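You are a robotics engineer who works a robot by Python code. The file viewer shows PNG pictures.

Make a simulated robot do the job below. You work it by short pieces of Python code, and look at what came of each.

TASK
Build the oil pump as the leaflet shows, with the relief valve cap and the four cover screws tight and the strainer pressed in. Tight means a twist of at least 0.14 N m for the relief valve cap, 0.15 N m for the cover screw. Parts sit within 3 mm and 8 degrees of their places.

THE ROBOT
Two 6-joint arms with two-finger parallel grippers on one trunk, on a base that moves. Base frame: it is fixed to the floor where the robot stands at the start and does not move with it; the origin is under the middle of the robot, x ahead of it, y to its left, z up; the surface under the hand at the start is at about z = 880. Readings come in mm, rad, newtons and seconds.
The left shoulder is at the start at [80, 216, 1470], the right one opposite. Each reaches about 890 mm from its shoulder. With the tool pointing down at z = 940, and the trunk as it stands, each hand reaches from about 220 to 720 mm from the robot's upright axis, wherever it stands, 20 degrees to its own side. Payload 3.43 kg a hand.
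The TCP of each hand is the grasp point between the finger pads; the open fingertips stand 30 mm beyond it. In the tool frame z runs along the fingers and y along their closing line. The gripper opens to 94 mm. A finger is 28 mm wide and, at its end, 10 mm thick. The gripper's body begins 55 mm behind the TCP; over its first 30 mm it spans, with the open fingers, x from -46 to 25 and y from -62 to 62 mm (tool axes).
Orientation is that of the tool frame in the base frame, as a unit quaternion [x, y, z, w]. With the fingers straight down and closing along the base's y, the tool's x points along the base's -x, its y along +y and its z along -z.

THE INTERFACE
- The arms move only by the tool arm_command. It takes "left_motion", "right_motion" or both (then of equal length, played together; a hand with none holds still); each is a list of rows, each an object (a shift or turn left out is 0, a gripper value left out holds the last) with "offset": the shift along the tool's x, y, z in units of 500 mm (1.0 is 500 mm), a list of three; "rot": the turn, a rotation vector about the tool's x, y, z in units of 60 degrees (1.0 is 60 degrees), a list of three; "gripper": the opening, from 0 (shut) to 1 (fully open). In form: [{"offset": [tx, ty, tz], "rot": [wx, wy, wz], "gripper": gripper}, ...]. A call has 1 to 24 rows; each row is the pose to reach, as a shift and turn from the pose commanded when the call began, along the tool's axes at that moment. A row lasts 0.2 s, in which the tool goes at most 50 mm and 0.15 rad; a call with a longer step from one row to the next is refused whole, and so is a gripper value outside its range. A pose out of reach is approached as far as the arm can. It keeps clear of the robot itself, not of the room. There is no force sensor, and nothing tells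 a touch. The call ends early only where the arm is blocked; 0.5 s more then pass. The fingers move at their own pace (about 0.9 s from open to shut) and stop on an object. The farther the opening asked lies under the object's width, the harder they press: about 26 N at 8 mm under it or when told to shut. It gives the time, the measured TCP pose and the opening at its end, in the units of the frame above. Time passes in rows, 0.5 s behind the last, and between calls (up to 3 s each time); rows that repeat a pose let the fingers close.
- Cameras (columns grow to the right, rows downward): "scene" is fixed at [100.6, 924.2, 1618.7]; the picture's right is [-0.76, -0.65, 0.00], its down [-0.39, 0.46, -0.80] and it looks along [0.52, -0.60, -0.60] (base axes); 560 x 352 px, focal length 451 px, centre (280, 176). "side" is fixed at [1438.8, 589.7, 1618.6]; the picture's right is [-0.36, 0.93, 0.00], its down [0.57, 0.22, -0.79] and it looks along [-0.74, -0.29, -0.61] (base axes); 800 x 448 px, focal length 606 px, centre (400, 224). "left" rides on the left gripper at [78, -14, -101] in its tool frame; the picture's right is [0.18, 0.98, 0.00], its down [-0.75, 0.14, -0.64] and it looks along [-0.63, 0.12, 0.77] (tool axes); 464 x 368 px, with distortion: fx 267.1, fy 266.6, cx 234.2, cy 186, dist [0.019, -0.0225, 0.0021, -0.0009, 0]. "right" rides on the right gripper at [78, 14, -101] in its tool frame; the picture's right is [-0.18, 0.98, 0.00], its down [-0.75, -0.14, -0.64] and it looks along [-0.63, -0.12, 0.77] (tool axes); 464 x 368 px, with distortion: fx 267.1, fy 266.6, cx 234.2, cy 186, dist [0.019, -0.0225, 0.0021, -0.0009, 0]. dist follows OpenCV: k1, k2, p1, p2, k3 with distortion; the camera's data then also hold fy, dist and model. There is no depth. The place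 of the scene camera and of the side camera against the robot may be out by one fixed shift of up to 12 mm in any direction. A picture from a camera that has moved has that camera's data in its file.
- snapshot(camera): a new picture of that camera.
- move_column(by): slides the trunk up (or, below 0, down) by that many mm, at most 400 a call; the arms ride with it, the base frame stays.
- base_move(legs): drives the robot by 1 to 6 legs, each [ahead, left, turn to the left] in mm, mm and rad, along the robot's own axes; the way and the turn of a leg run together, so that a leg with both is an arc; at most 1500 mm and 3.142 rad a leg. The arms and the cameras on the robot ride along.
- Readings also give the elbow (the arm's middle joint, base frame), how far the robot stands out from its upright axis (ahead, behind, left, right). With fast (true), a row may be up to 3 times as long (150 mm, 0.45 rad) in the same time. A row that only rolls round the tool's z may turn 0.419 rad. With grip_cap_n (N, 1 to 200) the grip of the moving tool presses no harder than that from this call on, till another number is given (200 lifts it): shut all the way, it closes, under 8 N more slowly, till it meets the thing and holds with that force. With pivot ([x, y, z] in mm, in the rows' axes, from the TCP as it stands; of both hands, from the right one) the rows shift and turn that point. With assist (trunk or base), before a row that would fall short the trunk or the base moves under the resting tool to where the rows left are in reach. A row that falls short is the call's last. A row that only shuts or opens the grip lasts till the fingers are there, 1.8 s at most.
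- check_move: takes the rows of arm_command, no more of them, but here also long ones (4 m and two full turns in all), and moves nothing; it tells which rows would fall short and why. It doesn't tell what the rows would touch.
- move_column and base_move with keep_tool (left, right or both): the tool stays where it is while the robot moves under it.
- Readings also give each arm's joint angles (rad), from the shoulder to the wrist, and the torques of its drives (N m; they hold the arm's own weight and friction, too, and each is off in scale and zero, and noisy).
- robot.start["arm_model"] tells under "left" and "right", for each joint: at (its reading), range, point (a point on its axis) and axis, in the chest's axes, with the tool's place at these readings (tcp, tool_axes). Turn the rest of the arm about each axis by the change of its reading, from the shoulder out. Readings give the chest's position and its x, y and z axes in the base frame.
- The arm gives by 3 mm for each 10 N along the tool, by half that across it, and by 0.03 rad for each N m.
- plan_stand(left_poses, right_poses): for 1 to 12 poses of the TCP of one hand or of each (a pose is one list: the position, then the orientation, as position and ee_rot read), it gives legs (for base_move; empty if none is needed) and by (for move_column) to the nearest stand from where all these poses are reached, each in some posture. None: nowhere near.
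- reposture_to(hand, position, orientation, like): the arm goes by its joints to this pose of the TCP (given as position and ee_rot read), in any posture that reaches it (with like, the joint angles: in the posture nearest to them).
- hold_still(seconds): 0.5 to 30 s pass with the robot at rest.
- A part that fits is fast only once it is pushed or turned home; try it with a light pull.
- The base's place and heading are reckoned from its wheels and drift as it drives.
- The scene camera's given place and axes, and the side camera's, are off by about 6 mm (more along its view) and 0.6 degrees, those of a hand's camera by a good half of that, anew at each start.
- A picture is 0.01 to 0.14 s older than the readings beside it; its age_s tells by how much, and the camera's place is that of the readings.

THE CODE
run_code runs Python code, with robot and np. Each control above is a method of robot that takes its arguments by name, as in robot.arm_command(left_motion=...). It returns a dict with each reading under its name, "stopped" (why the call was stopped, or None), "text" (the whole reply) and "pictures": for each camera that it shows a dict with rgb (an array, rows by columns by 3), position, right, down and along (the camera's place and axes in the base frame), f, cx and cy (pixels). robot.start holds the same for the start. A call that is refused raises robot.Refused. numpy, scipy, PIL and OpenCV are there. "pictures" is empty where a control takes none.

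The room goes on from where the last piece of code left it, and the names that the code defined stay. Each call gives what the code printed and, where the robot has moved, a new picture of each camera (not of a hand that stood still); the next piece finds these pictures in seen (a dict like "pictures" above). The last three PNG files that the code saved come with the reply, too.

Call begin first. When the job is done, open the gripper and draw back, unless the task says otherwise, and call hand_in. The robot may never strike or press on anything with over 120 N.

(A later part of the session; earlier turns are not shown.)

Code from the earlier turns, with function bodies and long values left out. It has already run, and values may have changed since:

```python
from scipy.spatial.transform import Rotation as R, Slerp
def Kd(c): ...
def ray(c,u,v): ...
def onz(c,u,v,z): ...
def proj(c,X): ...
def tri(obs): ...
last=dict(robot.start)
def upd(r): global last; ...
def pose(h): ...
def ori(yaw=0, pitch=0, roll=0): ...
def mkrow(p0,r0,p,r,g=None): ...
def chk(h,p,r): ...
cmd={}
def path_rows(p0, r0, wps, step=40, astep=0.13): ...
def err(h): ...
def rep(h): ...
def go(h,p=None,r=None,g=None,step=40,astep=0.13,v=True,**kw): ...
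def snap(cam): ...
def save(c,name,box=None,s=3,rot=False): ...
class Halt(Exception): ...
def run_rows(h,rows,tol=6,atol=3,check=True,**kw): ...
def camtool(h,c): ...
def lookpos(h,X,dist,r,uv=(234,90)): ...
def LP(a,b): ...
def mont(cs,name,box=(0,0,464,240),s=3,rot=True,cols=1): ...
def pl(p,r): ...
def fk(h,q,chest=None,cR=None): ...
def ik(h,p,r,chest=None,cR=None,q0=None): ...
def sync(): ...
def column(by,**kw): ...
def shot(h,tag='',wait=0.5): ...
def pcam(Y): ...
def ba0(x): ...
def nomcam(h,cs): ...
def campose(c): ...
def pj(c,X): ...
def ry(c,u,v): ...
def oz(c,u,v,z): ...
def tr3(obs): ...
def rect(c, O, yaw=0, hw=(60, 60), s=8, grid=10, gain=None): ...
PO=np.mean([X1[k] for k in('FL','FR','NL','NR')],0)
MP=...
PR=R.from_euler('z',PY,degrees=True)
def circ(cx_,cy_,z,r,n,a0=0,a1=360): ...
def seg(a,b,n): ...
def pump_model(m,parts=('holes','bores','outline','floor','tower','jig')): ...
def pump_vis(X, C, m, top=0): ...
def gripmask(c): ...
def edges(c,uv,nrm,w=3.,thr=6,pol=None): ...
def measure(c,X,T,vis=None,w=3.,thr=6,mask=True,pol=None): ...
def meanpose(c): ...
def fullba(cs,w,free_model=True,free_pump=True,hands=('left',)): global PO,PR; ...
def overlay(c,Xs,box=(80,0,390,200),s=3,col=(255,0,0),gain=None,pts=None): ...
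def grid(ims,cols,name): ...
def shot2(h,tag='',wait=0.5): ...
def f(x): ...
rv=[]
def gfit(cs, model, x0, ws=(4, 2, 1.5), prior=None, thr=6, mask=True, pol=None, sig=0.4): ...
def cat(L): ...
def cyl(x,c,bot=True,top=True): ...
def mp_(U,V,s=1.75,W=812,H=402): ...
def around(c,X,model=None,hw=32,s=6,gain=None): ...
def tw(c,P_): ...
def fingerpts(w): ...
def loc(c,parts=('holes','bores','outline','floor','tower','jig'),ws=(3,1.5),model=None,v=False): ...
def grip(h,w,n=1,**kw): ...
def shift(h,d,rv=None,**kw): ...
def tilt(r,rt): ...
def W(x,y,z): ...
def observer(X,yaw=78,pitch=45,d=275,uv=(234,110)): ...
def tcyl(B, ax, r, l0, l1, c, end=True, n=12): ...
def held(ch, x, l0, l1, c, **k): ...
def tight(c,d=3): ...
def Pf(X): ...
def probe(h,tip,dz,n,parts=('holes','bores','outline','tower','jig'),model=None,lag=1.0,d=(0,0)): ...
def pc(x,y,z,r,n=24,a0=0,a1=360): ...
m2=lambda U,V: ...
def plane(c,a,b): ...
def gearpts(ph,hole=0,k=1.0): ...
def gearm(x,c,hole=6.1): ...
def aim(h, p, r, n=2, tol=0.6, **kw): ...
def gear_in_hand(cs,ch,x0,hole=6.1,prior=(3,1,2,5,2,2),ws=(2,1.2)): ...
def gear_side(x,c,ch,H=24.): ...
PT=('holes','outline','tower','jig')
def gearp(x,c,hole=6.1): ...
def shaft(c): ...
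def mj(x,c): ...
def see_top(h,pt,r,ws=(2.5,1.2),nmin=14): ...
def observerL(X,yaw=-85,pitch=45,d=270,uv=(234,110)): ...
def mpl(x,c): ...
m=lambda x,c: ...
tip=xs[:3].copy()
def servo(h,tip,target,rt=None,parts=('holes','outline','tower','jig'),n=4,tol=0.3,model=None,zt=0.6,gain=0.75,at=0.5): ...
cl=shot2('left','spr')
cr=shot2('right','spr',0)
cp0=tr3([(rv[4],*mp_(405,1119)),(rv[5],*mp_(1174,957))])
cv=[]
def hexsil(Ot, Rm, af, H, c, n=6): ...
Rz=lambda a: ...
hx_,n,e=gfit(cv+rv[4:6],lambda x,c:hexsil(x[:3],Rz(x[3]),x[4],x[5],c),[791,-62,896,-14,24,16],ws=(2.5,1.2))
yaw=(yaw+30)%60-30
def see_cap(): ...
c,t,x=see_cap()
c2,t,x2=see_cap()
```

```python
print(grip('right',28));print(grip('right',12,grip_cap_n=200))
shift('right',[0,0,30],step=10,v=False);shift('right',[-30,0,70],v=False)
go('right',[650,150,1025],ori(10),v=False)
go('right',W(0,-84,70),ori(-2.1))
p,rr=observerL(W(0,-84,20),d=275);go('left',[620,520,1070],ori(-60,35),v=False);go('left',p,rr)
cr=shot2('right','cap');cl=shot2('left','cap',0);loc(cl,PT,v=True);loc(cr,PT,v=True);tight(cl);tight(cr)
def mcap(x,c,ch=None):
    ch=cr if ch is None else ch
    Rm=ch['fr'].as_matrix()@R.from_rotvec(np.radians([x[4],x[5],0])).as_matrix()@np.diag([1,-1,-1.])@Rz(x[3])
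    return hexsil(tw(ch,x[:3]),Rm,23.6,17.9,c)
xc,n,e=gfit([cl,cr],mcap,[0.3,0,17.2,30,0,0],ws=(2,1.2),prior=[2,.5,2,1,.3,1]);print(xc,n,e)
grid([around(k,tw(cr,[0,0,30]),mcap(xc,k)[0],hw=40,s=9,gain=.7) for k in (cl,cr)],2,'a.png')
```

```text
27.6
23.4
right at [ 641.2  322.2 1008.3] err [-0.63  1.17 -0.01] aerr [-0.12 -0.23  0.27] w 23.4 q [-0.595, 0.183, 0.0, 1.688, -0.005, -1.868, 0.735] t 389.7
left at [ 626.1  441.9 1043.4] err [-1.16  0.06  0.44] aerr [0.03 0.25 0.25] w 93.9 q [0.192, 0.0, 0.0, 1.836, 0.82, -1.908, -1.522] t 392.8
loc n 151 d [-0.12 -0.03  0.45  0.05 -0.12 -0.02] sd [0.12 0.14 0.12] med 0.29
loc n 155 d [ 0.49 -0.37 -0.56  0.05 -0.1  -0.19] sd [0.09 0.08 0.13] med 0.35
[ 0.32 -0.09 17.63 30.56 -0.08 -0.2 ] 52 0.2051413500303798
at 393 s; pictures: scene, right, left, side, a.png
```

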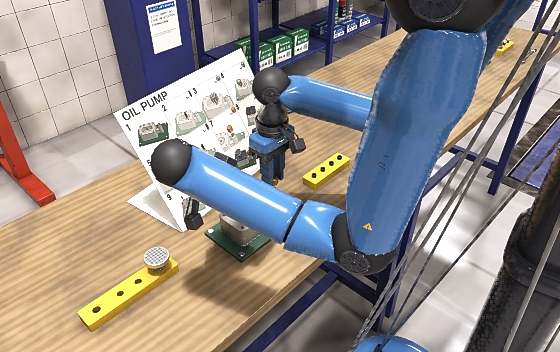

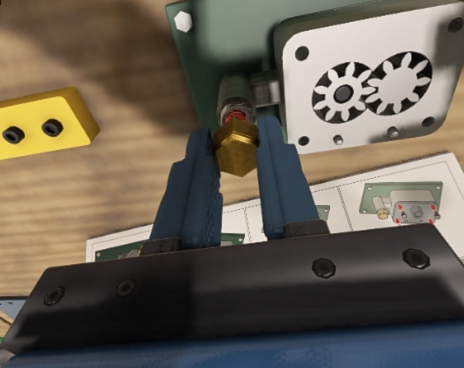

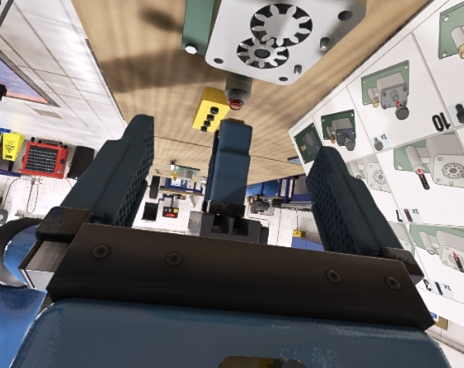

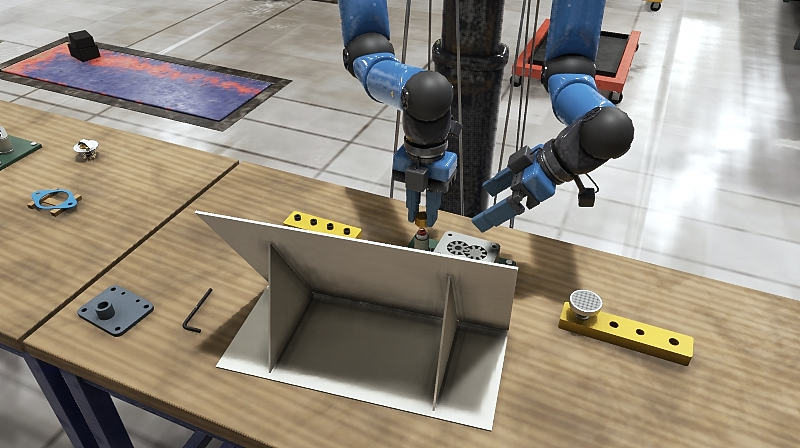

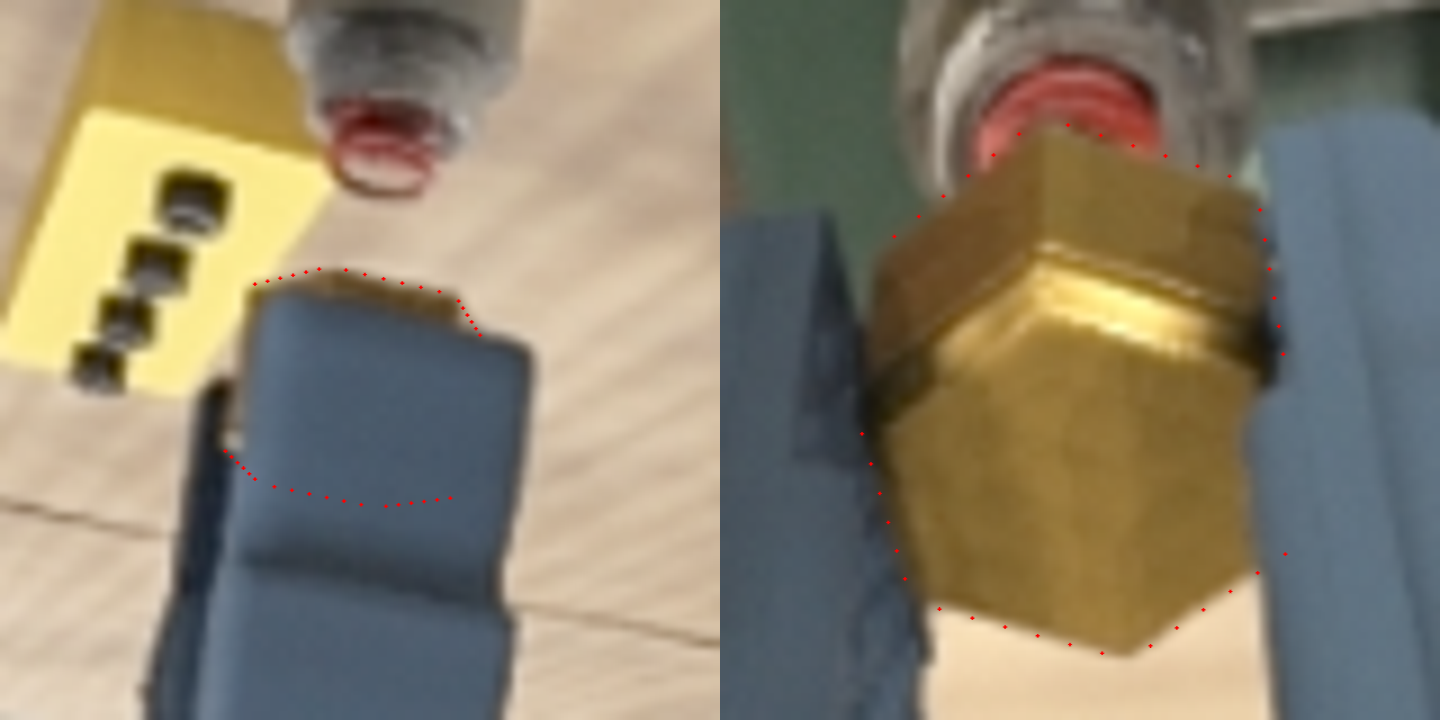

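```python
p,rr=observerL(W(0,-84,20),d=335);go('left',p,rr,v=False)
def yawof(r):
    x=-r.apply([1,0,0]);return np.degrees(np.arctan2(x[1],x[0]))
def roll(h,deg,dz=0,piv=None,rate=18,**kw):
    # turn about the vertical (deg>0 anticlockwise from above), about the world point piv
    p,r=cmd[h];n=max(1,int(np.ceil(abs(deg)/rate)))
    rows=[]
    for i in range(1,n+1):
        ri=r*R.from_rotvec([0,0,-np.radians(deg)*i/n]);pi_=p+[0,0,dz*i/n]
        if piv is not None: pi_=pi_+r.apply(piv)-ri.apply(piv)
        rows.append((pi_,ri,None))
    k=max(1,int(170//(abs(deg)/n+1e-6)));res=None
    for i in range(0,n,min(k,24)): res=run_rows(h,rows[i:i+min(k,24)],**kw)
    return res
def tq(h,n=4):
    T_=[]
    for i in range(n):
        upd(robot.hold_still(seconds=0.5));T_.append(last[h+'_joint torques'])
    return np.array(T_)
roll('right',205);rep('right');print(tq('right')[:,6],last.get("right joints allow a turn about the tool's z of"))
roll('right',-8,rate=4);rep('right');print(last['right_joint torques'],tq('right')[:,6])
tip=np.array([0.3,-0.1,35.5])
c=servo('right',tip,[0,-84,20],None,n=3)
cl=shot2('left','cap',0)
grid([overlay(c,PO+PR.apply(pump_model(MP,PT)[0]),(0,0,464,230),2),around(cl,W(0,-84,20),None,hw=30,s=8)],2,'a.png')
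```

```text
Traceback (most recent call last):
  File "code61", line 2, in <module>
    p,rr=observerL(W(0,-84,20),d=335);go('left',p,rr,v=False)
                                      ~~^^^^^^^^^^^^^^^^^^^^^
  File "code4", line 32, in go
    res=run_rows(h,path_rows(p0,r0,[(p,r,g)],step,astep),**kw)
  File "code5", line 10, in run_rows
    if 'every row is in reach' not in t: raise Halt('reach: '+t)
                                         ^^^^^^^^^^^^^^^^^^^^^^^
Halt: reach: left hand would fall short: row 2 (row 2: joint 5 at its end (1 is at the shoulder); short by 19.0 mm and 0.0 rad; no clear posture reaches the last pose from here; it does with the base 71.0 mm ahead and 71.0 to the left; it does with the tool turned by [0.192, -0.122, 0.122] rad about the base axes; with assist the robot looks for a place from which the rows are in reach)
at 393 s; pictures: scene, side
```

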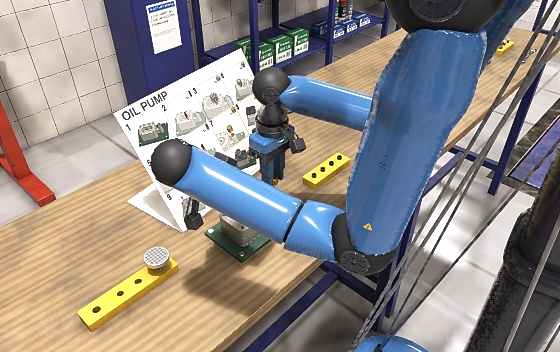

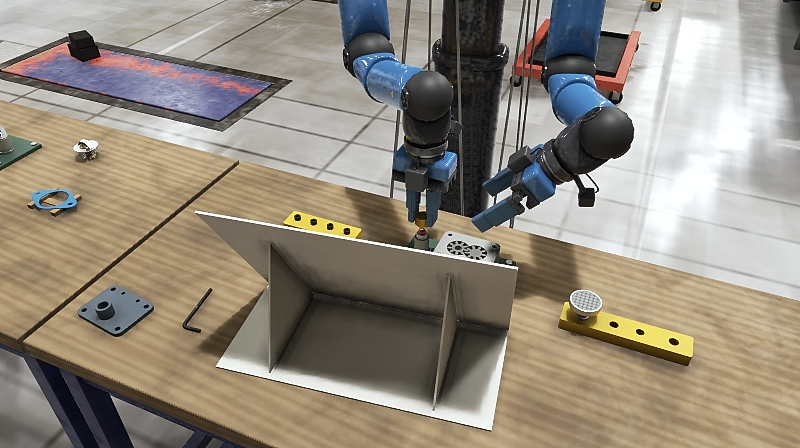

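```python
p,rr=observerL(W(0,-84,20),yaw=-65,pitch=48,d=320,uv=(234,115));print(p,chk('left',p,rr));go('left',p,rr)
def yawof(r):
    x=-r.apply([1,0,0]);return np.degrees(np.arctan2(x[1],x[0]))
def roll(h,deg,dz=0,piv=None,rate=18,**kw):
    p,r=cmd[h];n=max(1,int(np.ceil(abs(deg)/rate)))
    rows=[]
    for i in range(1,n+1):
        ri=r*R.from_rotvec([0,0,-np.radians(deg)*i/n]);pi_=p+[0,0,dz*i/n]
        if piv is not None: pi_=pi_+r.apply(piv)-ri.apply(piv)
        rows.append((pi_,ri,None))
    k=min(24,max(1,int(170//(abs(deg)/n+1e-6))));res=None
    for i in range(0,n,k): res=run_rows(h,rows[i:i+k],**kw)
    return res
def tq(h,n=4):
    T_=[]
    for i in range(n):
        upd(robot.hold_still(seconds=0.5));T_.append(last[h+'_joint torques'])
    return np.array(T_)
roll('right',205);rep('right');print(tq('right')[:,6],last.get("right joints allow a turn about the tool's z of"))
roll('right',-8,rate=4);rep('right');print(last['right_joint torques'],tq('right')[:,6])
tip=np.array([0.3,-0.1,35.5])
c=servo('right',tip,[0,-84,20],None,n=3)
cl=shot2('left','cap',0)
grid([overlay(c,PO+PR.apply(pump_model(MP,PT)[0]),(0,0,464,230),2),around(cl,W(0,-84,20),None,hw=30,s=8)],2,'a.png')
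```

```text
[ 562.31  471.63 1045.27] every row is in reach
left at [ 561.6  470.6 1045.4] err [-0.71 -1.03  0.13] aerr [-0.1   0.1   0.17] w 93.9 q [0.412, -0.274, 0.0, 2.08, 0.859, -1.791, -1.447] t 394.4
right at [ 642.2  322.5 1008.5] err [0.37 1.47 0.19] aerr [ 0.25 -0.07 -0.06] w 23.4 q [-0.592, 0.185, 0.0, 1.686, 0.002, -1.868, -2.84] t 397.6
[-0.14 -0.23 -0.15 -0.21] [5.76, -0.175]
right at [ 642.4  322.4 1008.9] err [0.57 1.37 0.59] aerr [ 0.13 -0.1   0.05] w 23.4 q [-0.592, 0.183, 0.0, 1.689, 0.002, -1.869, -2.702] t 400.4
[-0.8, 12.02, -0.36, 5.66, 0.07, -0.11, -0.15] [-0.14 -0.1  -0.23 -0.17]
 tip [  0.25 -82.49  34.83] tilt [-0. -0. -0.]
 tip [ -0.04 -82.97  20.09] tilt [-0. -0. -0.]
 tip [  0.06 -83.03  20.3 ] tilt [-0. -0. -0.]
 tip [  0.22 -85.27  19.58] tilt [-0. -0. -0.]
at 406 s; pictures: scene, right, left, side, a.png
```

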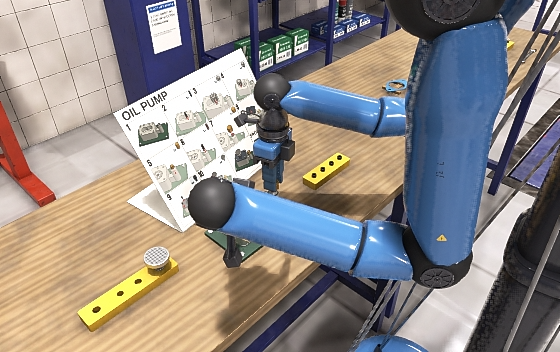

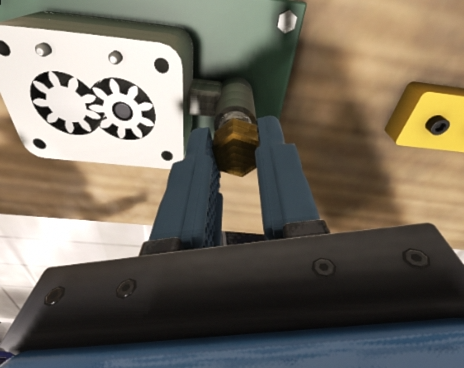

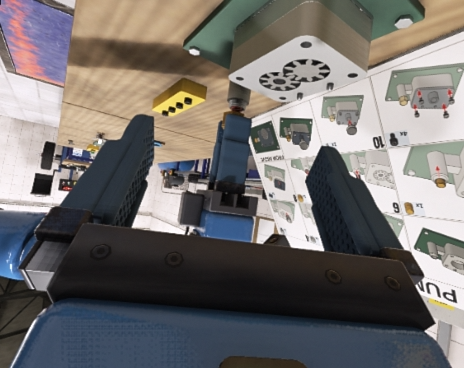

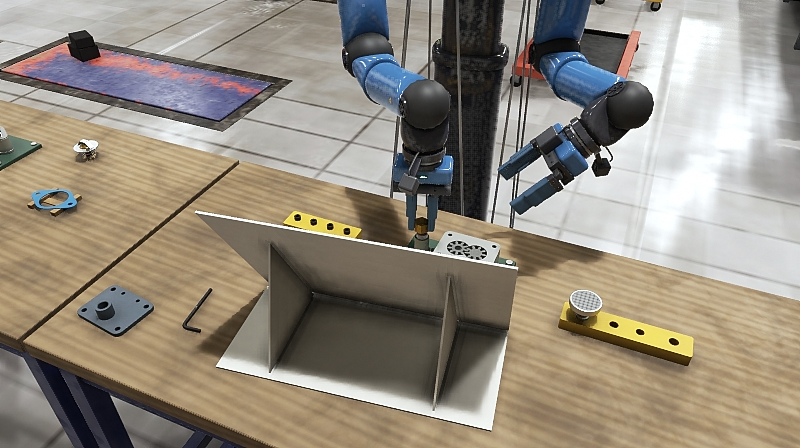

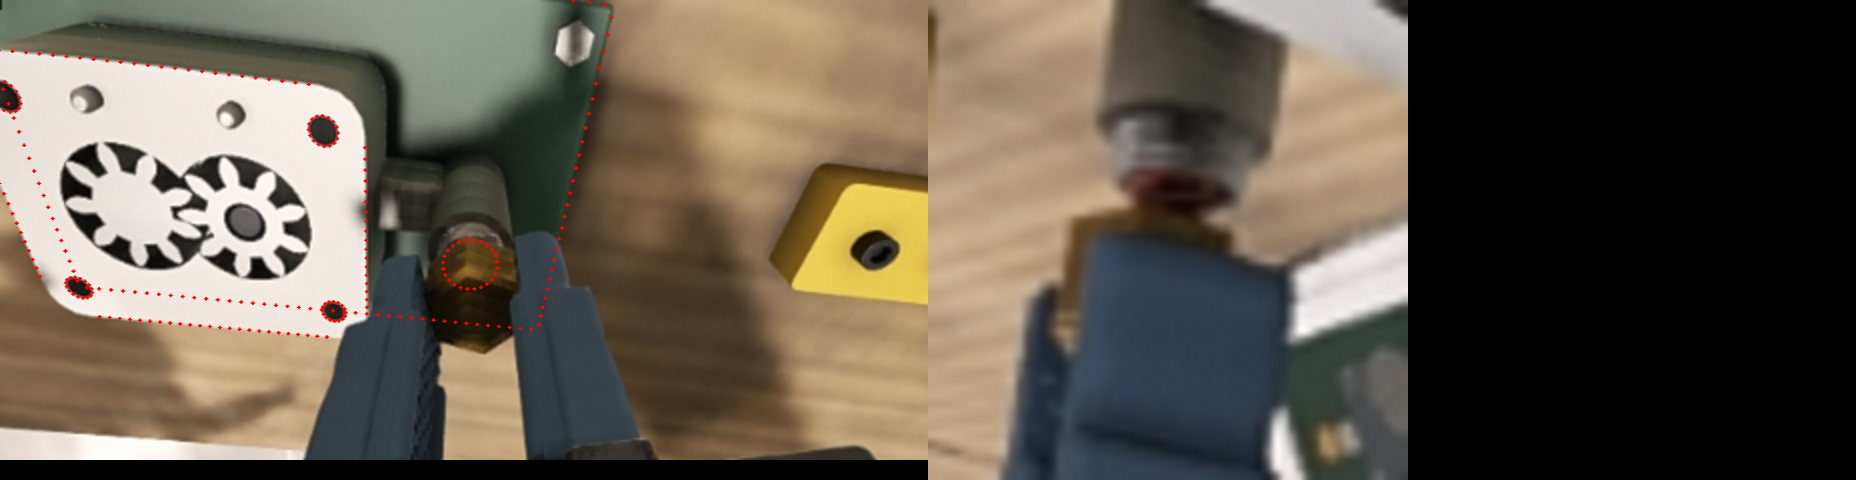

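```python
PB=('holes','outline','jig')
c=servo('right',tip,[0,-84,14.5],None,PB,n=6,tol=0.45,gain=0.5,zt=1)
c=probe('right',tip,-1.5,7,PB,lag=2.2)
xc2,n,e=gfit([c],lambda x,k:mcap(x,k,c),xc,ws=(2,1.2),prior=[.01,.5,2,1,.01,.01]);print(xc2,n,e)
cl=shot2('left','cap',0)
grid([around(c,W(0,-84,15),None,hw=45,s=7,gain=.7),around(cl,W(0,-84,15),None,hw=30,s=10)],2,'a.png')
```

```text
tip [  0.24 -85.24  19.61] tilt [-0. -0. -0.]
 tip [ -0.61 -83.81  14.5 ] tilt [-0. -0. -0.]
 tip [ -0.4  -84.59  13.89] tilt [-0. -0. -0.]
 tip [ -0.28 -84.48  14.38] tilt [-0. -0. -0.]
 tip [ -0.23 -84.56  14.47] tilt [-0. -0. -0.]
 tip [  0.01 -84.5   15.3 ] tilt [-0. -0. -0.]
 tip [  0.91 -83.74  14.94] tilt [-0. -0. -0.]
 tip [  1.   -83.67  13.41] lag 0.01 tilt [ 0.17 -0.19  0.14] w 23.4 tq [-0.47, 11.78, -0.43, 5.21, 0.02, -0.06, -0.18]
 tip [  1.06 -83.59  11.95] lag 0.04 tilt [ 0.17 -0.17  0.11] w 23.4 tq [-0.47, 11.46, 0.3, 5.1, 0.06, -0.05, -0.12]
 tip [  0.93 -83.69   9.53] lag -0.88 tilt [ 0.16 -0.11  0.14] w 23.4 tq [-0.12, 12.06, 0.04, 5.32, -0.16, 0.16, -0.15]
 tip [  0.6  -83.79   8.83] lag -0.08 tilt [ 0.17 -0.03  0.13] w 23.4 tq [0.01, 11.69, -0.04, 4.38, -0.11, 0.09, -0.12]
 tip [  0.6  -83.78   8.79] lag 1.38 tilt [ 0.18 -0.03  0.13] w 23.4 tq [-0.79, 10.06, -0.1, 4.68, 0.05, 0.31, -0.16]
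 tip [  0.59 -83.77   8.79] lag 2.88 tilt [ 0.19 -0.05  0.12] w 23.4 tq [-0.56, 8.46, -0.69, 3.33, 0.18, -0.22, -0.2]
[ 0.32 -0.16 17.64 30.22 -0.08 -0.2 ] 24 0.13507172843512216
at 419 s; pictures: scene, right, side, a.png
```

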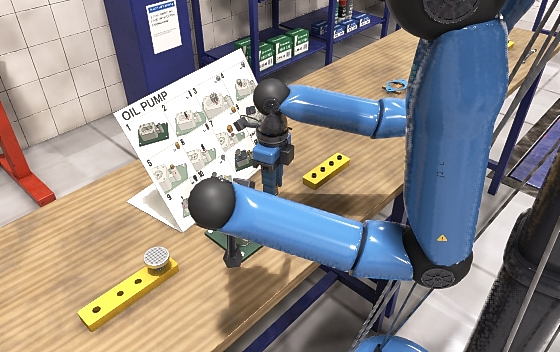

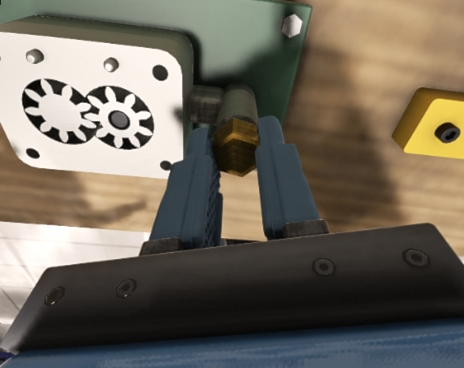

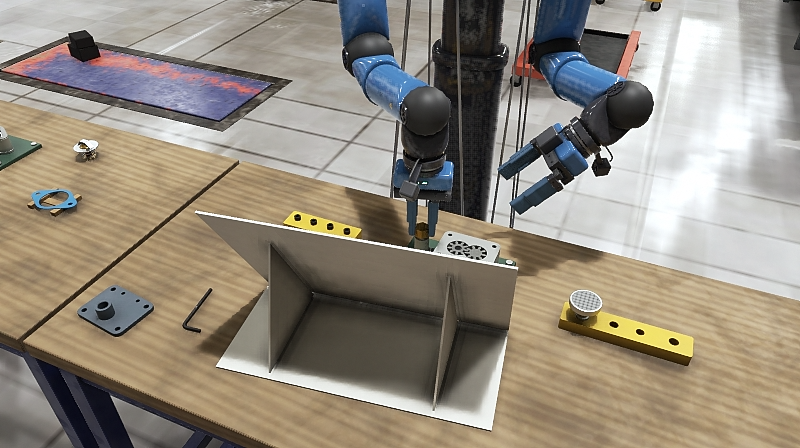

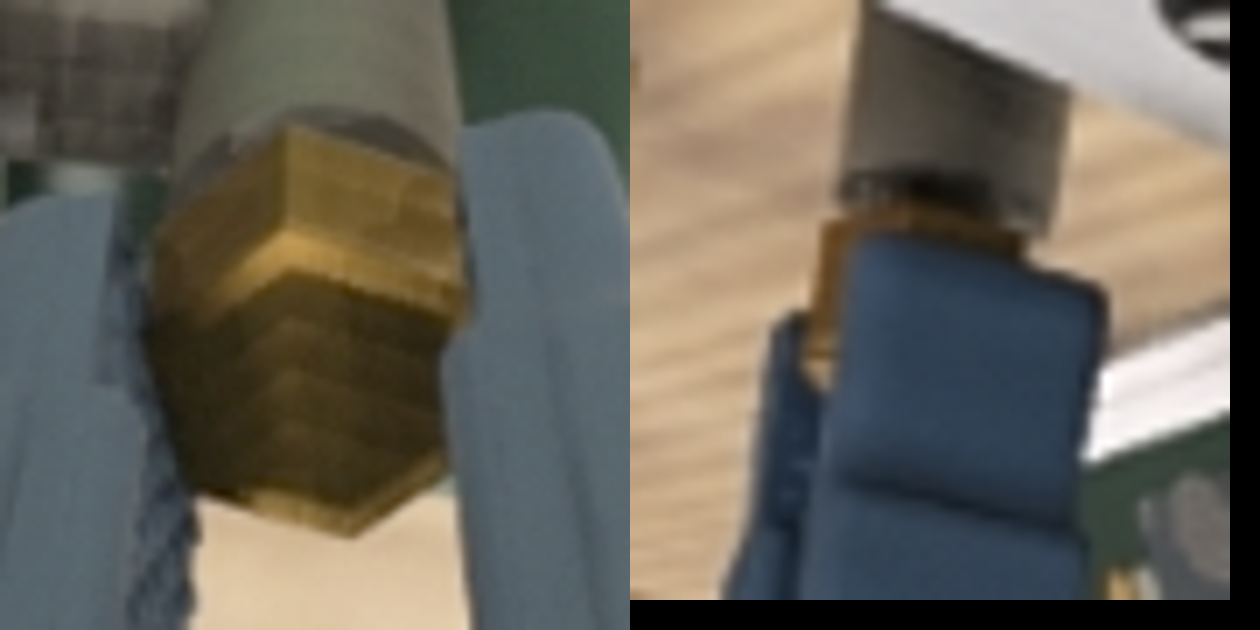

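```python
def twist(h,tip,steps,parts=PB,model=None,base=-0.165,lim=0.2,dz=0,ns=3,piv=True,wmax=None):
    for d in steps:
        roll(h,d,dz=dz*abs(d)/360,piv=(np.r_[tip[:2],0] if piv else None),rate=min(12,abs(d)),tol=12,atol=4)
        t=tq(h,ns);c=shot2(h,'twist',0);loc(c,parts,model=model);T_=Pf(tw(c,tip));tau=t[:,6].mean()-base
        print(' yaw %.1f'%yawof(cmd[h][1]),'tip',T_,'cmdz %.2f'%(Pf(cmd[h][0])[2]-tip[2]),'aerr',tilt(c['fr'],cmd[h][1]),'tau %.2f'%tau,'w',c['w'],'q7',c['q'][6],'t4 %.1f'%t[:,3].mean())
        if abs(tau)>lim or (wmax and c['w']>wmax): break
    return c
c=twist('right',tip,[-20]*6,dz=-1.5,lim=0.15,wmax=24.2)
cl=shot2('left','cap',0)
grid([around(c,W(0,-84,15),None,hw=45,s=7,gain=.7),around(cl,W(0,-84,15),None,hw=30,s=10)],2,'a.png')
```

```text
yaw 174.9 tip [  0.54 -83.93   8.5 ] cmdz 5.77 aerr [ 0.05 -0.06 -0.08] tau 0.02 w 23.4 q7 -2.353 t4 4.1
 yaw 154.9 tip [  0.53 -84.36   8.72] cmdz 5.69 aerr [-0.06 -0.25  0.  ] tau 0.05 w 23.4 q7 -2.005 t4 3.6
 yaw 134.9 tip [  0.36 -84.02   8.08] cmdz 5.60 aerr [-0.14 -0.34 -0.07] tau 0.07 w 23.4 q7 -1.653 t4 3.5
 yaw 114.9 tip [  0.28 -84.59   8.26] cmdz 5.52 aerr [-0.15 -0.37  0.03] tau 0.02 w 23.4 q7 -1.306 t4 3.5
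 yaw 94.9 tip [  0.12 -84.62   8.09] cmdz 5.44 aerr [-0.38 -0.29  0.16] tau 0.02 w 23.4 q7 -0.956 t4 4.0
 yaw 74.9 tip [ -0.04 -84.54   7.96] cmdz 5.35 aerr [-0.25 -0.25  0.03] tau 0.07 w 23.4 q7 -0.607 t4 4.1
at 432 s; pictures: scene, right, side, a.png
```

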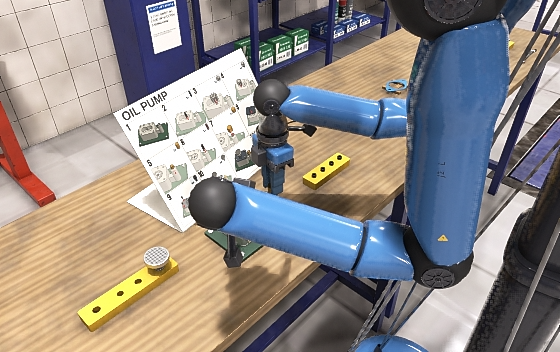

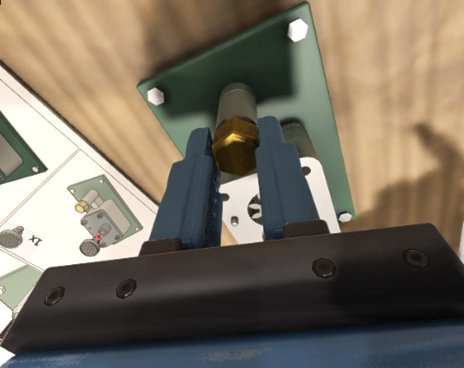

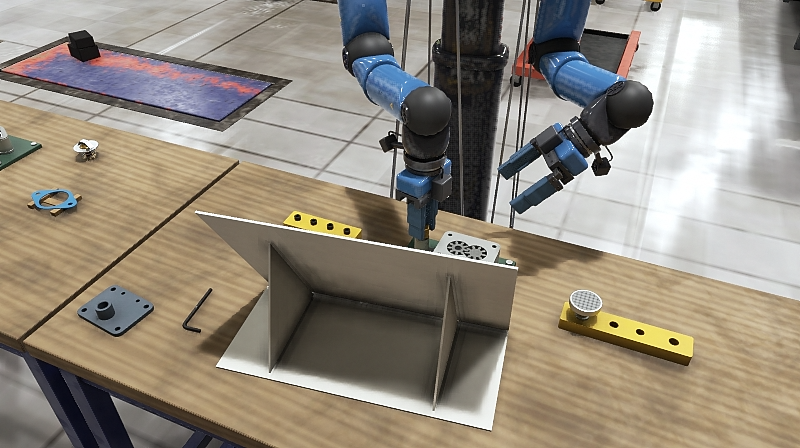

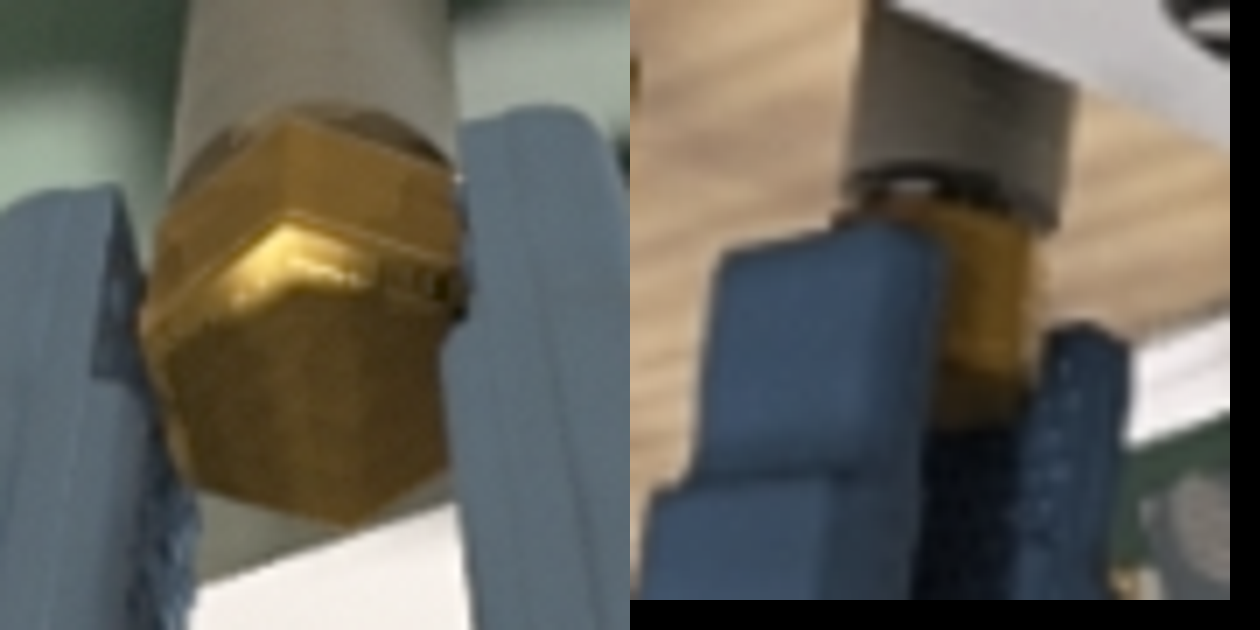

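```python
c=twist('right',tip,[-20]*10,dz=-1.8,lim=0.15,wmax=24.2)
cl=shot2('left','cap',0)
grid([around(c,W(0,-84,15),None,hw=45,s=7,gain=.7),around(cl,W(0,-84,15),None,hw=30,s=10)],2,'a.png')
```

```text
yaw 54.9 tip [ -0.13 -84.05   7.4 ] cmdz 5.25 aerr [-0.07 -0.42  0.18] tau 0.02 w 23.4 q7 -0.26 t4 4.5
 yaw 34.9 tip [ -0.23 -84.36   7.98] cmdz 5.15 aerr [-0.28 -0.64  0.22] tau 0.05 w 23.4 q7 0.089 t4 4.1
 yaw 14.9 tip [ -0.31 -84.09   7.66] cmdz 5.05 aerr [-0.27 -0.68  0.17] tau 0.02 w 23.4 q7 0.438 t4 4.3
 yaw -5.1 tip [ -0.39 -84.     7.61] cmdz 4.95 aerr [-0.22 -0.35  0.08] tau -0.01 w 23.4 q7 0.789 t4 4.0
 yaw -25.1 tip [ -0.31 -83.81   7.58] cmdz 4.85 aerr [-0.3  -0.32  0.13] tau 0.05 w 23.4 q7 1.138 t4 4.1
 yaw -45.1 tip [ -0.32 -83.68   7.48] cmdz 4.75 aerr [-0.34 -0.32  0.07] tau 0.06 w 23.4 q7 1.485 t4 3.6
 yaw -65.1 tip [ -0.19 -83.57   7.33] cmdz 4.65 aerr [-0.2  -0.36  0.23] tau 0.02 w 23.4 q7 1.833 t4 4.2
 yaw -85.1 tip [  0.01 -83.47   7.3 ] cmdz 4.55 aerr [-0.16 -0.35  0.18] tau 0.03 w 23.4 q7 2.183 t4 3.8
 yaw -105.1 tip [  0.19 -83.47   7.14] cmdz 4.45 aerr [-0.03 -0.51  0.12] tau 0.03 w 23.4 q7 2.532 t4 4.0
 yaw -125.1 tip [  0.31 -83.56   7.05] cmdz 4.35 aerr [-0.23 -0.47 -0.03] tau 0.04 w 23.4 q7 2.885 t4 3.9
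at 455 s; pictures: scene, right, side, a.png
```

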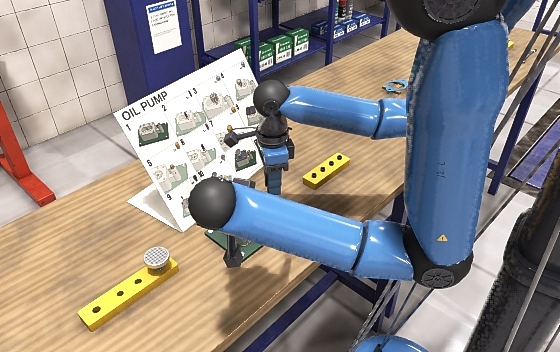

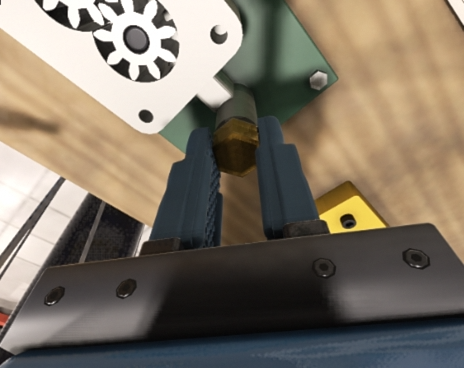

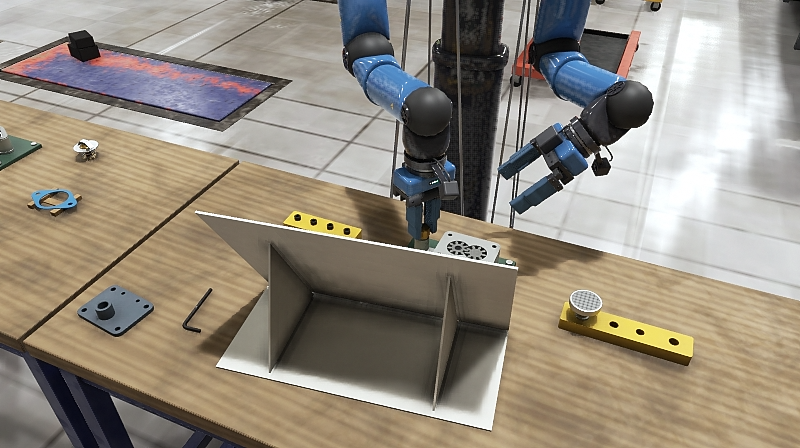

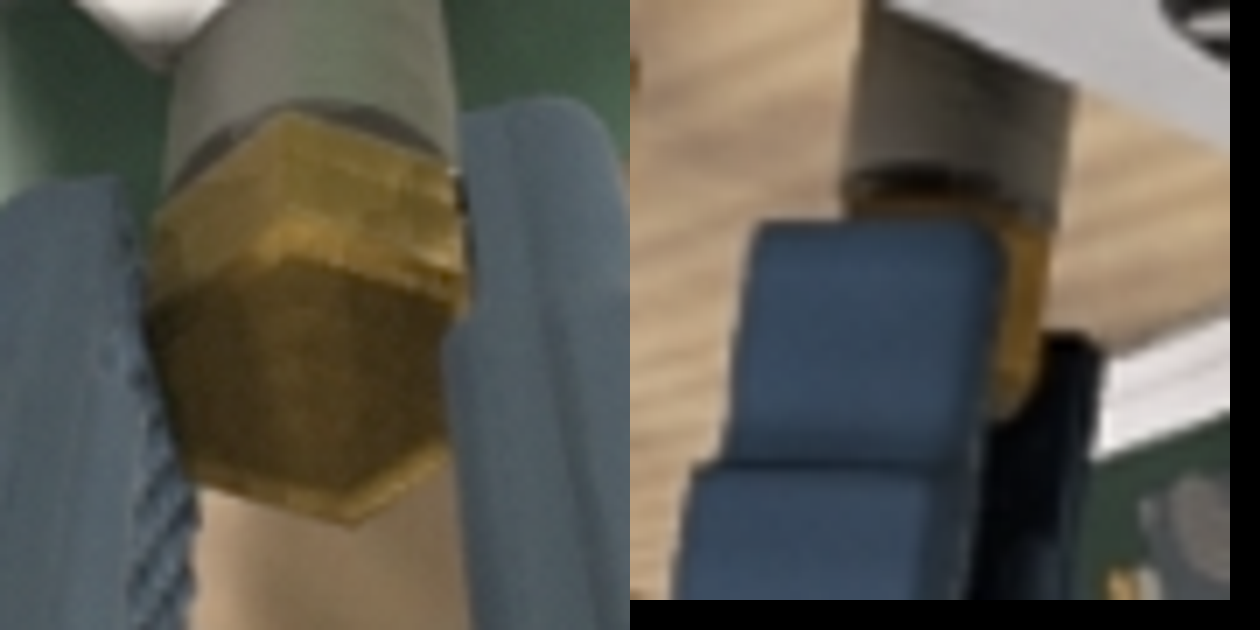

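```python
def regrip(h,back,wo,wc,dz=0):
    grip(h,wo);roll(h,back,rate=20,dz=dz,tol=12);w=grip(h,wc);print('regrip w',w)
shift('right',[0,0,2.5],v=False)
regrip('right',300,38,12)
c=twist('right',tip,[-20]*15,dz=-2.2,lim=0.15,wmax=24.2)
cl=shot2('left','cap',0)
grid([around(c,W(0,-84,15),None,hw=45,s=7,gain=.7),around(cl,W(0,-84,15),None,hw=30,s=10)],2,'a.png')
```

```text
regrip w 23.2
 yaw 154.9 tip [  0.56 -84.4    5.66] cmdz 6.73 aerr [-0.16 -0.04  0.12] tau -0.01 w 23.2 q7 -2.007 t4 5.7
 yaw 134.9 tip [  0.47 -84.24   5.14] cmdz 6.61 aerr [-0.17 -0.26  0.03] tau -0.01 w 23.2 q7 -1.655 t4 5.3
 yaw 114.9 tip [  0.29 -84.57   5.16] cmdz 6.49 aerr [-0.41 -0.18  0.02] tau 0.06 w 23.2 q7 -1.306 t4 6.0
 yaw 94.9 tip [  0.09 -84.62   4.97] cmdz 6.37 aerr [-0.34 -0.21  0.07] tau 0.04 w 23.2 q7 -0.955 t4 6.2
 yaw 74.9 tip [ -0.07 -84.81   5.08] cmdz 6.24 aerr [-0.23 -0.15  0.08] tau 0.04 w 23.2 q7 -0.607 t4 6.4
 yaw 54.9 tip [ -0.23 -84.12   4.51] cmdz 6.12 aerr [-0.16 -0.15 -0.09] tau 0.03 w 23.2 q7 -0.257 t4 6.2
 yaw 34.9 tip [ -0.44 -84.38   4.93] cmdz 6.00 aerr [-0.19 -0.29 -0.27] tau 0.04 w 23.2 q7 0.096 t4 5.6
 yaw 14.9 tip [ -0.45 -84.1    4.67] cmdz 5.88 aerr [-0.28 -0.23  0.16] tau 0.10 w 23.2 q7 0.438 t4 6.2
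 yaw -5.1 tip [ -0.59 -84.     4.76] cmdz 5.75 aerr [-0.13 -0.03  0.27] tau 0.04 w 23.2 q7 0.784 t4 6.5
 yaw -25.1 tip [ -0.55 -83.75   4.67] cmdz 5.63 aerr [-0.11  0.05 -0.07] tau 0.02 w 23.2 q7 1.14 t4 6.7
 yaw -45.1 tip [ -0.39 -83.53   4.57] cmdz 5.51 aerr [0.08 0.17 0.06] tau 0.04 w 23.2 q7 1.485 t4 6.4
 yaw -65.1 tip [ -0.31 -83.38   4.6 ] cmdz 5.39 aerr [-0.05  0.1  -0.08] tau 0.02 w 23.2 q7 1.838 t4 6.4
 yaw -85.1 tip [ -0.13 -83.31   4.48] cmdz 5.27 aerr [ 0.08  0.06 -0.01] tau -0.00 w 23.2 q7 2.183 t4 5.7
 yaw -105.1 tip [  0.15 -83.33   4.46] cmdz 5.14 aerr [0.05 0.07 0.13] tau 0.04 w 23.2 q7 2.531 t4 6.0
 yaw -125.1 tip [  0.35 -83.43   4.32] cmdz 5.02 aerr [0.11 0.07 0.01] tau 0.02 w 23.2 q7 2.882 t4 6.0
at 494 s; pictures: scene, side, a.png
```

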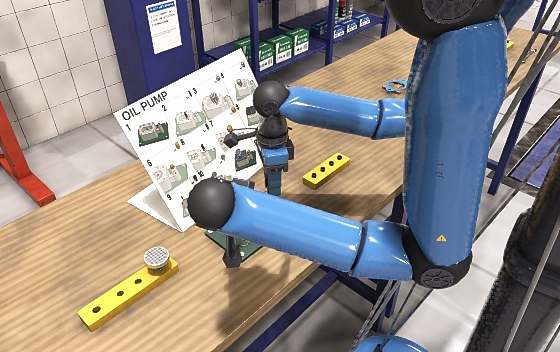

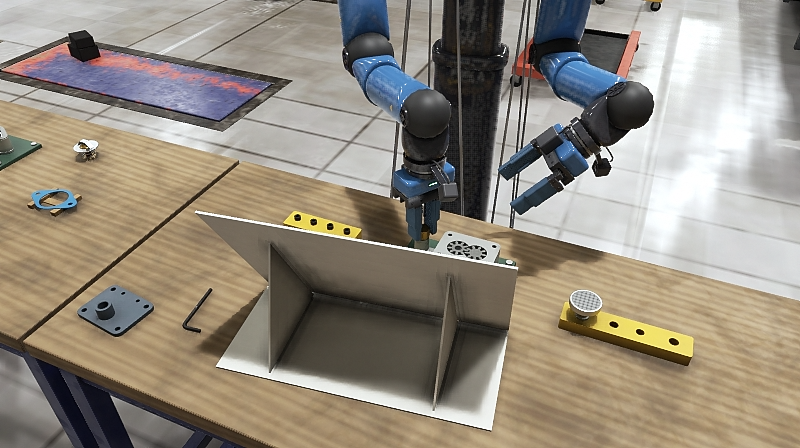

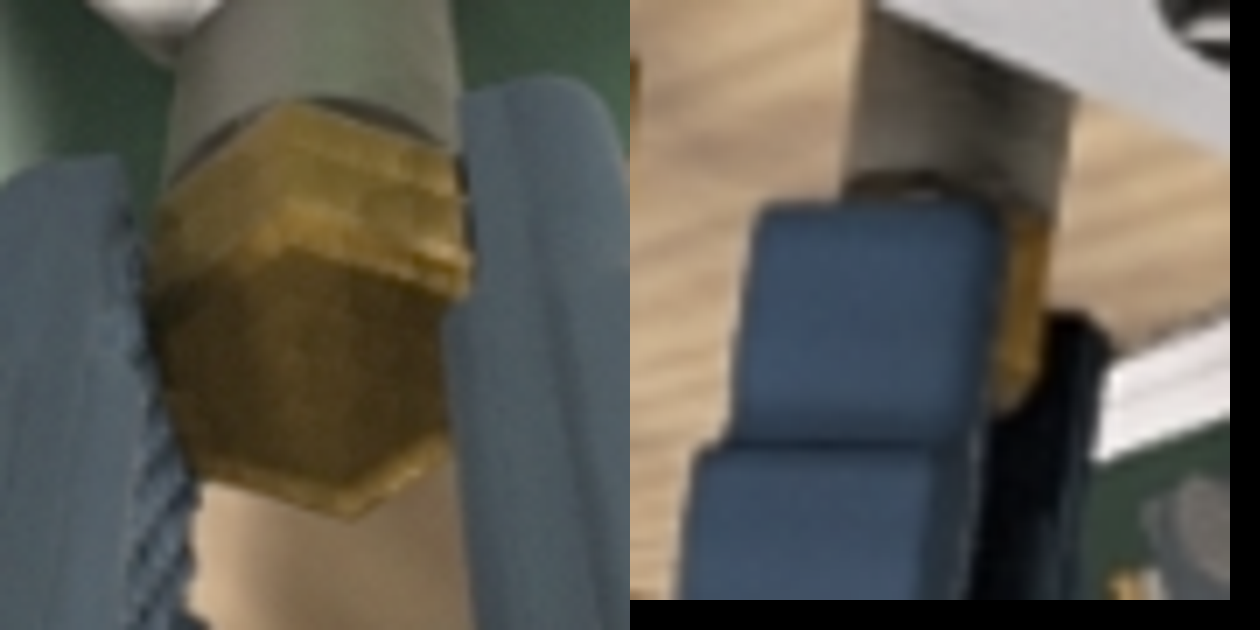

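```python
regrip('right',300,38,12)
c=twist('right',tip,[-10]*30,dz=-1.5,lim=0.14,wmax=24.0,ns=2)
cl=shot2('left','cap',0)
grid([around(c,W(0,-84,15),None,hw=45,s=7,gain=.7),around(cl,W(0,-84,15),None,hw=30,s=10)],2,'a.png')
```

```text
regrip w 23.7
 yaw 164.9 tip [  0.37 -84.11   4.55] cmdz 4.98 aerr [-0.03 -0.09  0.11] tau 0.02 w 23.5 q7 -2.18 t4 5.5
 yaw 154.9 tip [  0.37 -84.21   4.51] cmdz 4.94 aerr [-0.07 -0.16 -0.09] tau 0.00 w 23.5 q7 -2.002 t4 6.7
 yaw 144.9 tip [  0.28 -83.98   4.06] cmdz 4.90 aerr [-0.07 -0.19  0.18] tau 0.02 w 23.5 q7 -1.833 t4 6.8
 yaw 134.9 tip [  0.24 -83.92   3.95] cmdz 4.85 aerr [-0.13 -0.17 -0.  ] tau 0.02 w 23.5 q7 -1.655 t4 6.8
 yaw 124.9 tip [  0.2  -84.23   4.18] cmdz 4.81 aerr [-0.28 -0.11 -0.06] tau 0.02 w 23.5 q7 -1.478 t4 7.4
 yaw 114.9 tip [  0.2  -84.38   4.08] cmdz 4.77 aerr [-0.19 -0.07 -0.11] tau 0.02 w 23.5 q7 -1.304 t4 7.1
 yaw 104.9 tip [  0.1  -84.5    4.09] cmdz 4.73 aerr [-0.26 -0.08 -0.02] tau 0.05 w 23.5 q7 -1.131 t4 6.9
 yaw 94.9 tip [ -0.04 -84.39   4.04] cmdz 4.69 aerr [-0.27 -0.13 -0.08] tau 0.07 w 23.5 q7 -0.955 t4 7.2
 yaw 84.9 tip [ -0.03 -84.44   4.  ] cmdz 4.65 aerr [-0.13 -0.08  0.03] tau 0.04 w 23.5 q7 -0.782 t4 6.9
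 yaw 74.9 tip [ -0.1  -84.27   3.91] cmdz 4.60 aerr [-0.23 -0.06 -0.1 ] tau 0.04 w 23.5 q7 -0.606 t4 7.3
 yaw 64.9 tip [ -0.08 -84.36   3.99] cmdz 4.56 aerr [-0.22  0.05 -0.03] tau -0.01 w 23.5 q7 -0.433 t4 7.3
 yaw 54.9 tip [ -0.12 -83.87   3.42] cmdz 4.52 aerr [-0.07  0.03  0.16] tau 0.01 w 23.5 q7 -0.262 t4 7.3
 yaw 44.9 tip [ -0.18 -84.1    3.66] cmdz 4.48 aerr [-0.07  0.06 -0.11] tau 0.06 w 23.5 q7 -0.084 t4 7.5
 yaw 34.9 tip [ -0.25 -84.26   3.95] cmdz 4.44 aerr [-0.11 -0.06  0.11] tau 0.03 w 23.5 q7 0.087 t4 7.4
 yaw 24.9 tip [ -0.23 -84.09   3.82] cmdz 4.40 aerr [-0.12 -0.09 -0.06] tau 0.04 w 23.5 q7 0.264 t4 7.2
 yaw 14.9 tip [ -0.21 -84.     3.58] cmdz 4.35 aerr [-0.16 -0.17 -0.01] tau 0.06 w 23.5 q7 0.438 t4 7.6
 yaw 4.9 tip [ -0.45 -84.08   3.89] cmdz 4.31 aerr [-0.09  0.09 -0.11] tau 0.02 w 23.5 q7 0.614 t4 7.0
 yaw -5.1 tip [ -0.35 -83.99   3.73] cmdz 4.27 aerr [-0.13  0.06  0.11] tau 0.04 w 23.5 q7 0.785 t4 7.2
 yaw -15.1 tip [ -0.3  -83.88   3.62] cmdz 4.23 aerr [-0.08  0.11 -0.  ] tau 0.04 w 23.5 q7 0.962 t4 7.4
 yaw -25.1 tip [ -0.31 -83.82   3.64] cmdz 4.19 aerr [ 0.09  0.06 -0.17] tau 0.05 w 23.5 q7 1.14 t4 7.3
 yaw -35.1 tip [ -0.29 -83.77   3.71] cmdz 4.15 aerr [0.01 0.08 0.05] tau 0.06 w 23.5 q7 1.311 t4 7.4
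 yaw -45.1 tip [ -0.23 -83.72   3.65] cmdz 4.10 aerr [-0.04 -0.06 -0.15] tau 0.05 w 23.5 q7 1.491 t4 7.4
 yaw -55.1 tip [ -0.24 -83.67   3.62] cmdz 4.06 aerr [0.11 0.06 0.02] tau 0.03 w 23.5 q7 1.66 t4 7.9
 yaw -65.1 tip [ -0.18 -83.65   3.59] cmdz 4.02 aerr [0.14 0.01 0.04] tau 0.03 w 23.5 q7 1.833 t4 7.3
 yaw -75.1 tip [ -0.14 -83.59   3.64] cmdz 3.98 aerr [ 0.06  0.07 -0.08] tau 0.06 w 23.5 q7 2.009 t4 6.9
 yaw -85.1 tip [ -0.07 -83.6    3.57] cmdz 3.94 aerr [0.03 0.   0.04] tau 0.05 w 23.5 q7 2.183 t4 6.7
 yaw -95.1 tip [  0.   -83.62   3.54] cmdz 3.90 aerr [ 0.06 -0.04 -0.15] tau 0.03 w 23.5 q7 2.36 t4 7.1
 yaw -105.1 tip [  0.08 -83.62   3.53] cmdz 3.85 aerr [-0.07 -0.04  0.06] tau 0.07 w 23.5 q7 2.532 t4 7.7
 yaw -115.1 tip [  0.17 -83.66   3.5 ] cmdz 3.81 aerr [-0.01  0.09 -0.13] tau 0.06 w 23.5 q7 2.71 t4 7.7
 yaw -125.1 tip [  0.23 -83.69   3.4 ] cmdz 3.77 aerr [0.02 0.11 0.06] tau 0.07 w 23.5 q7 2.882 t4 7.5
at 546 s; pictures: scene, side, a.png
```

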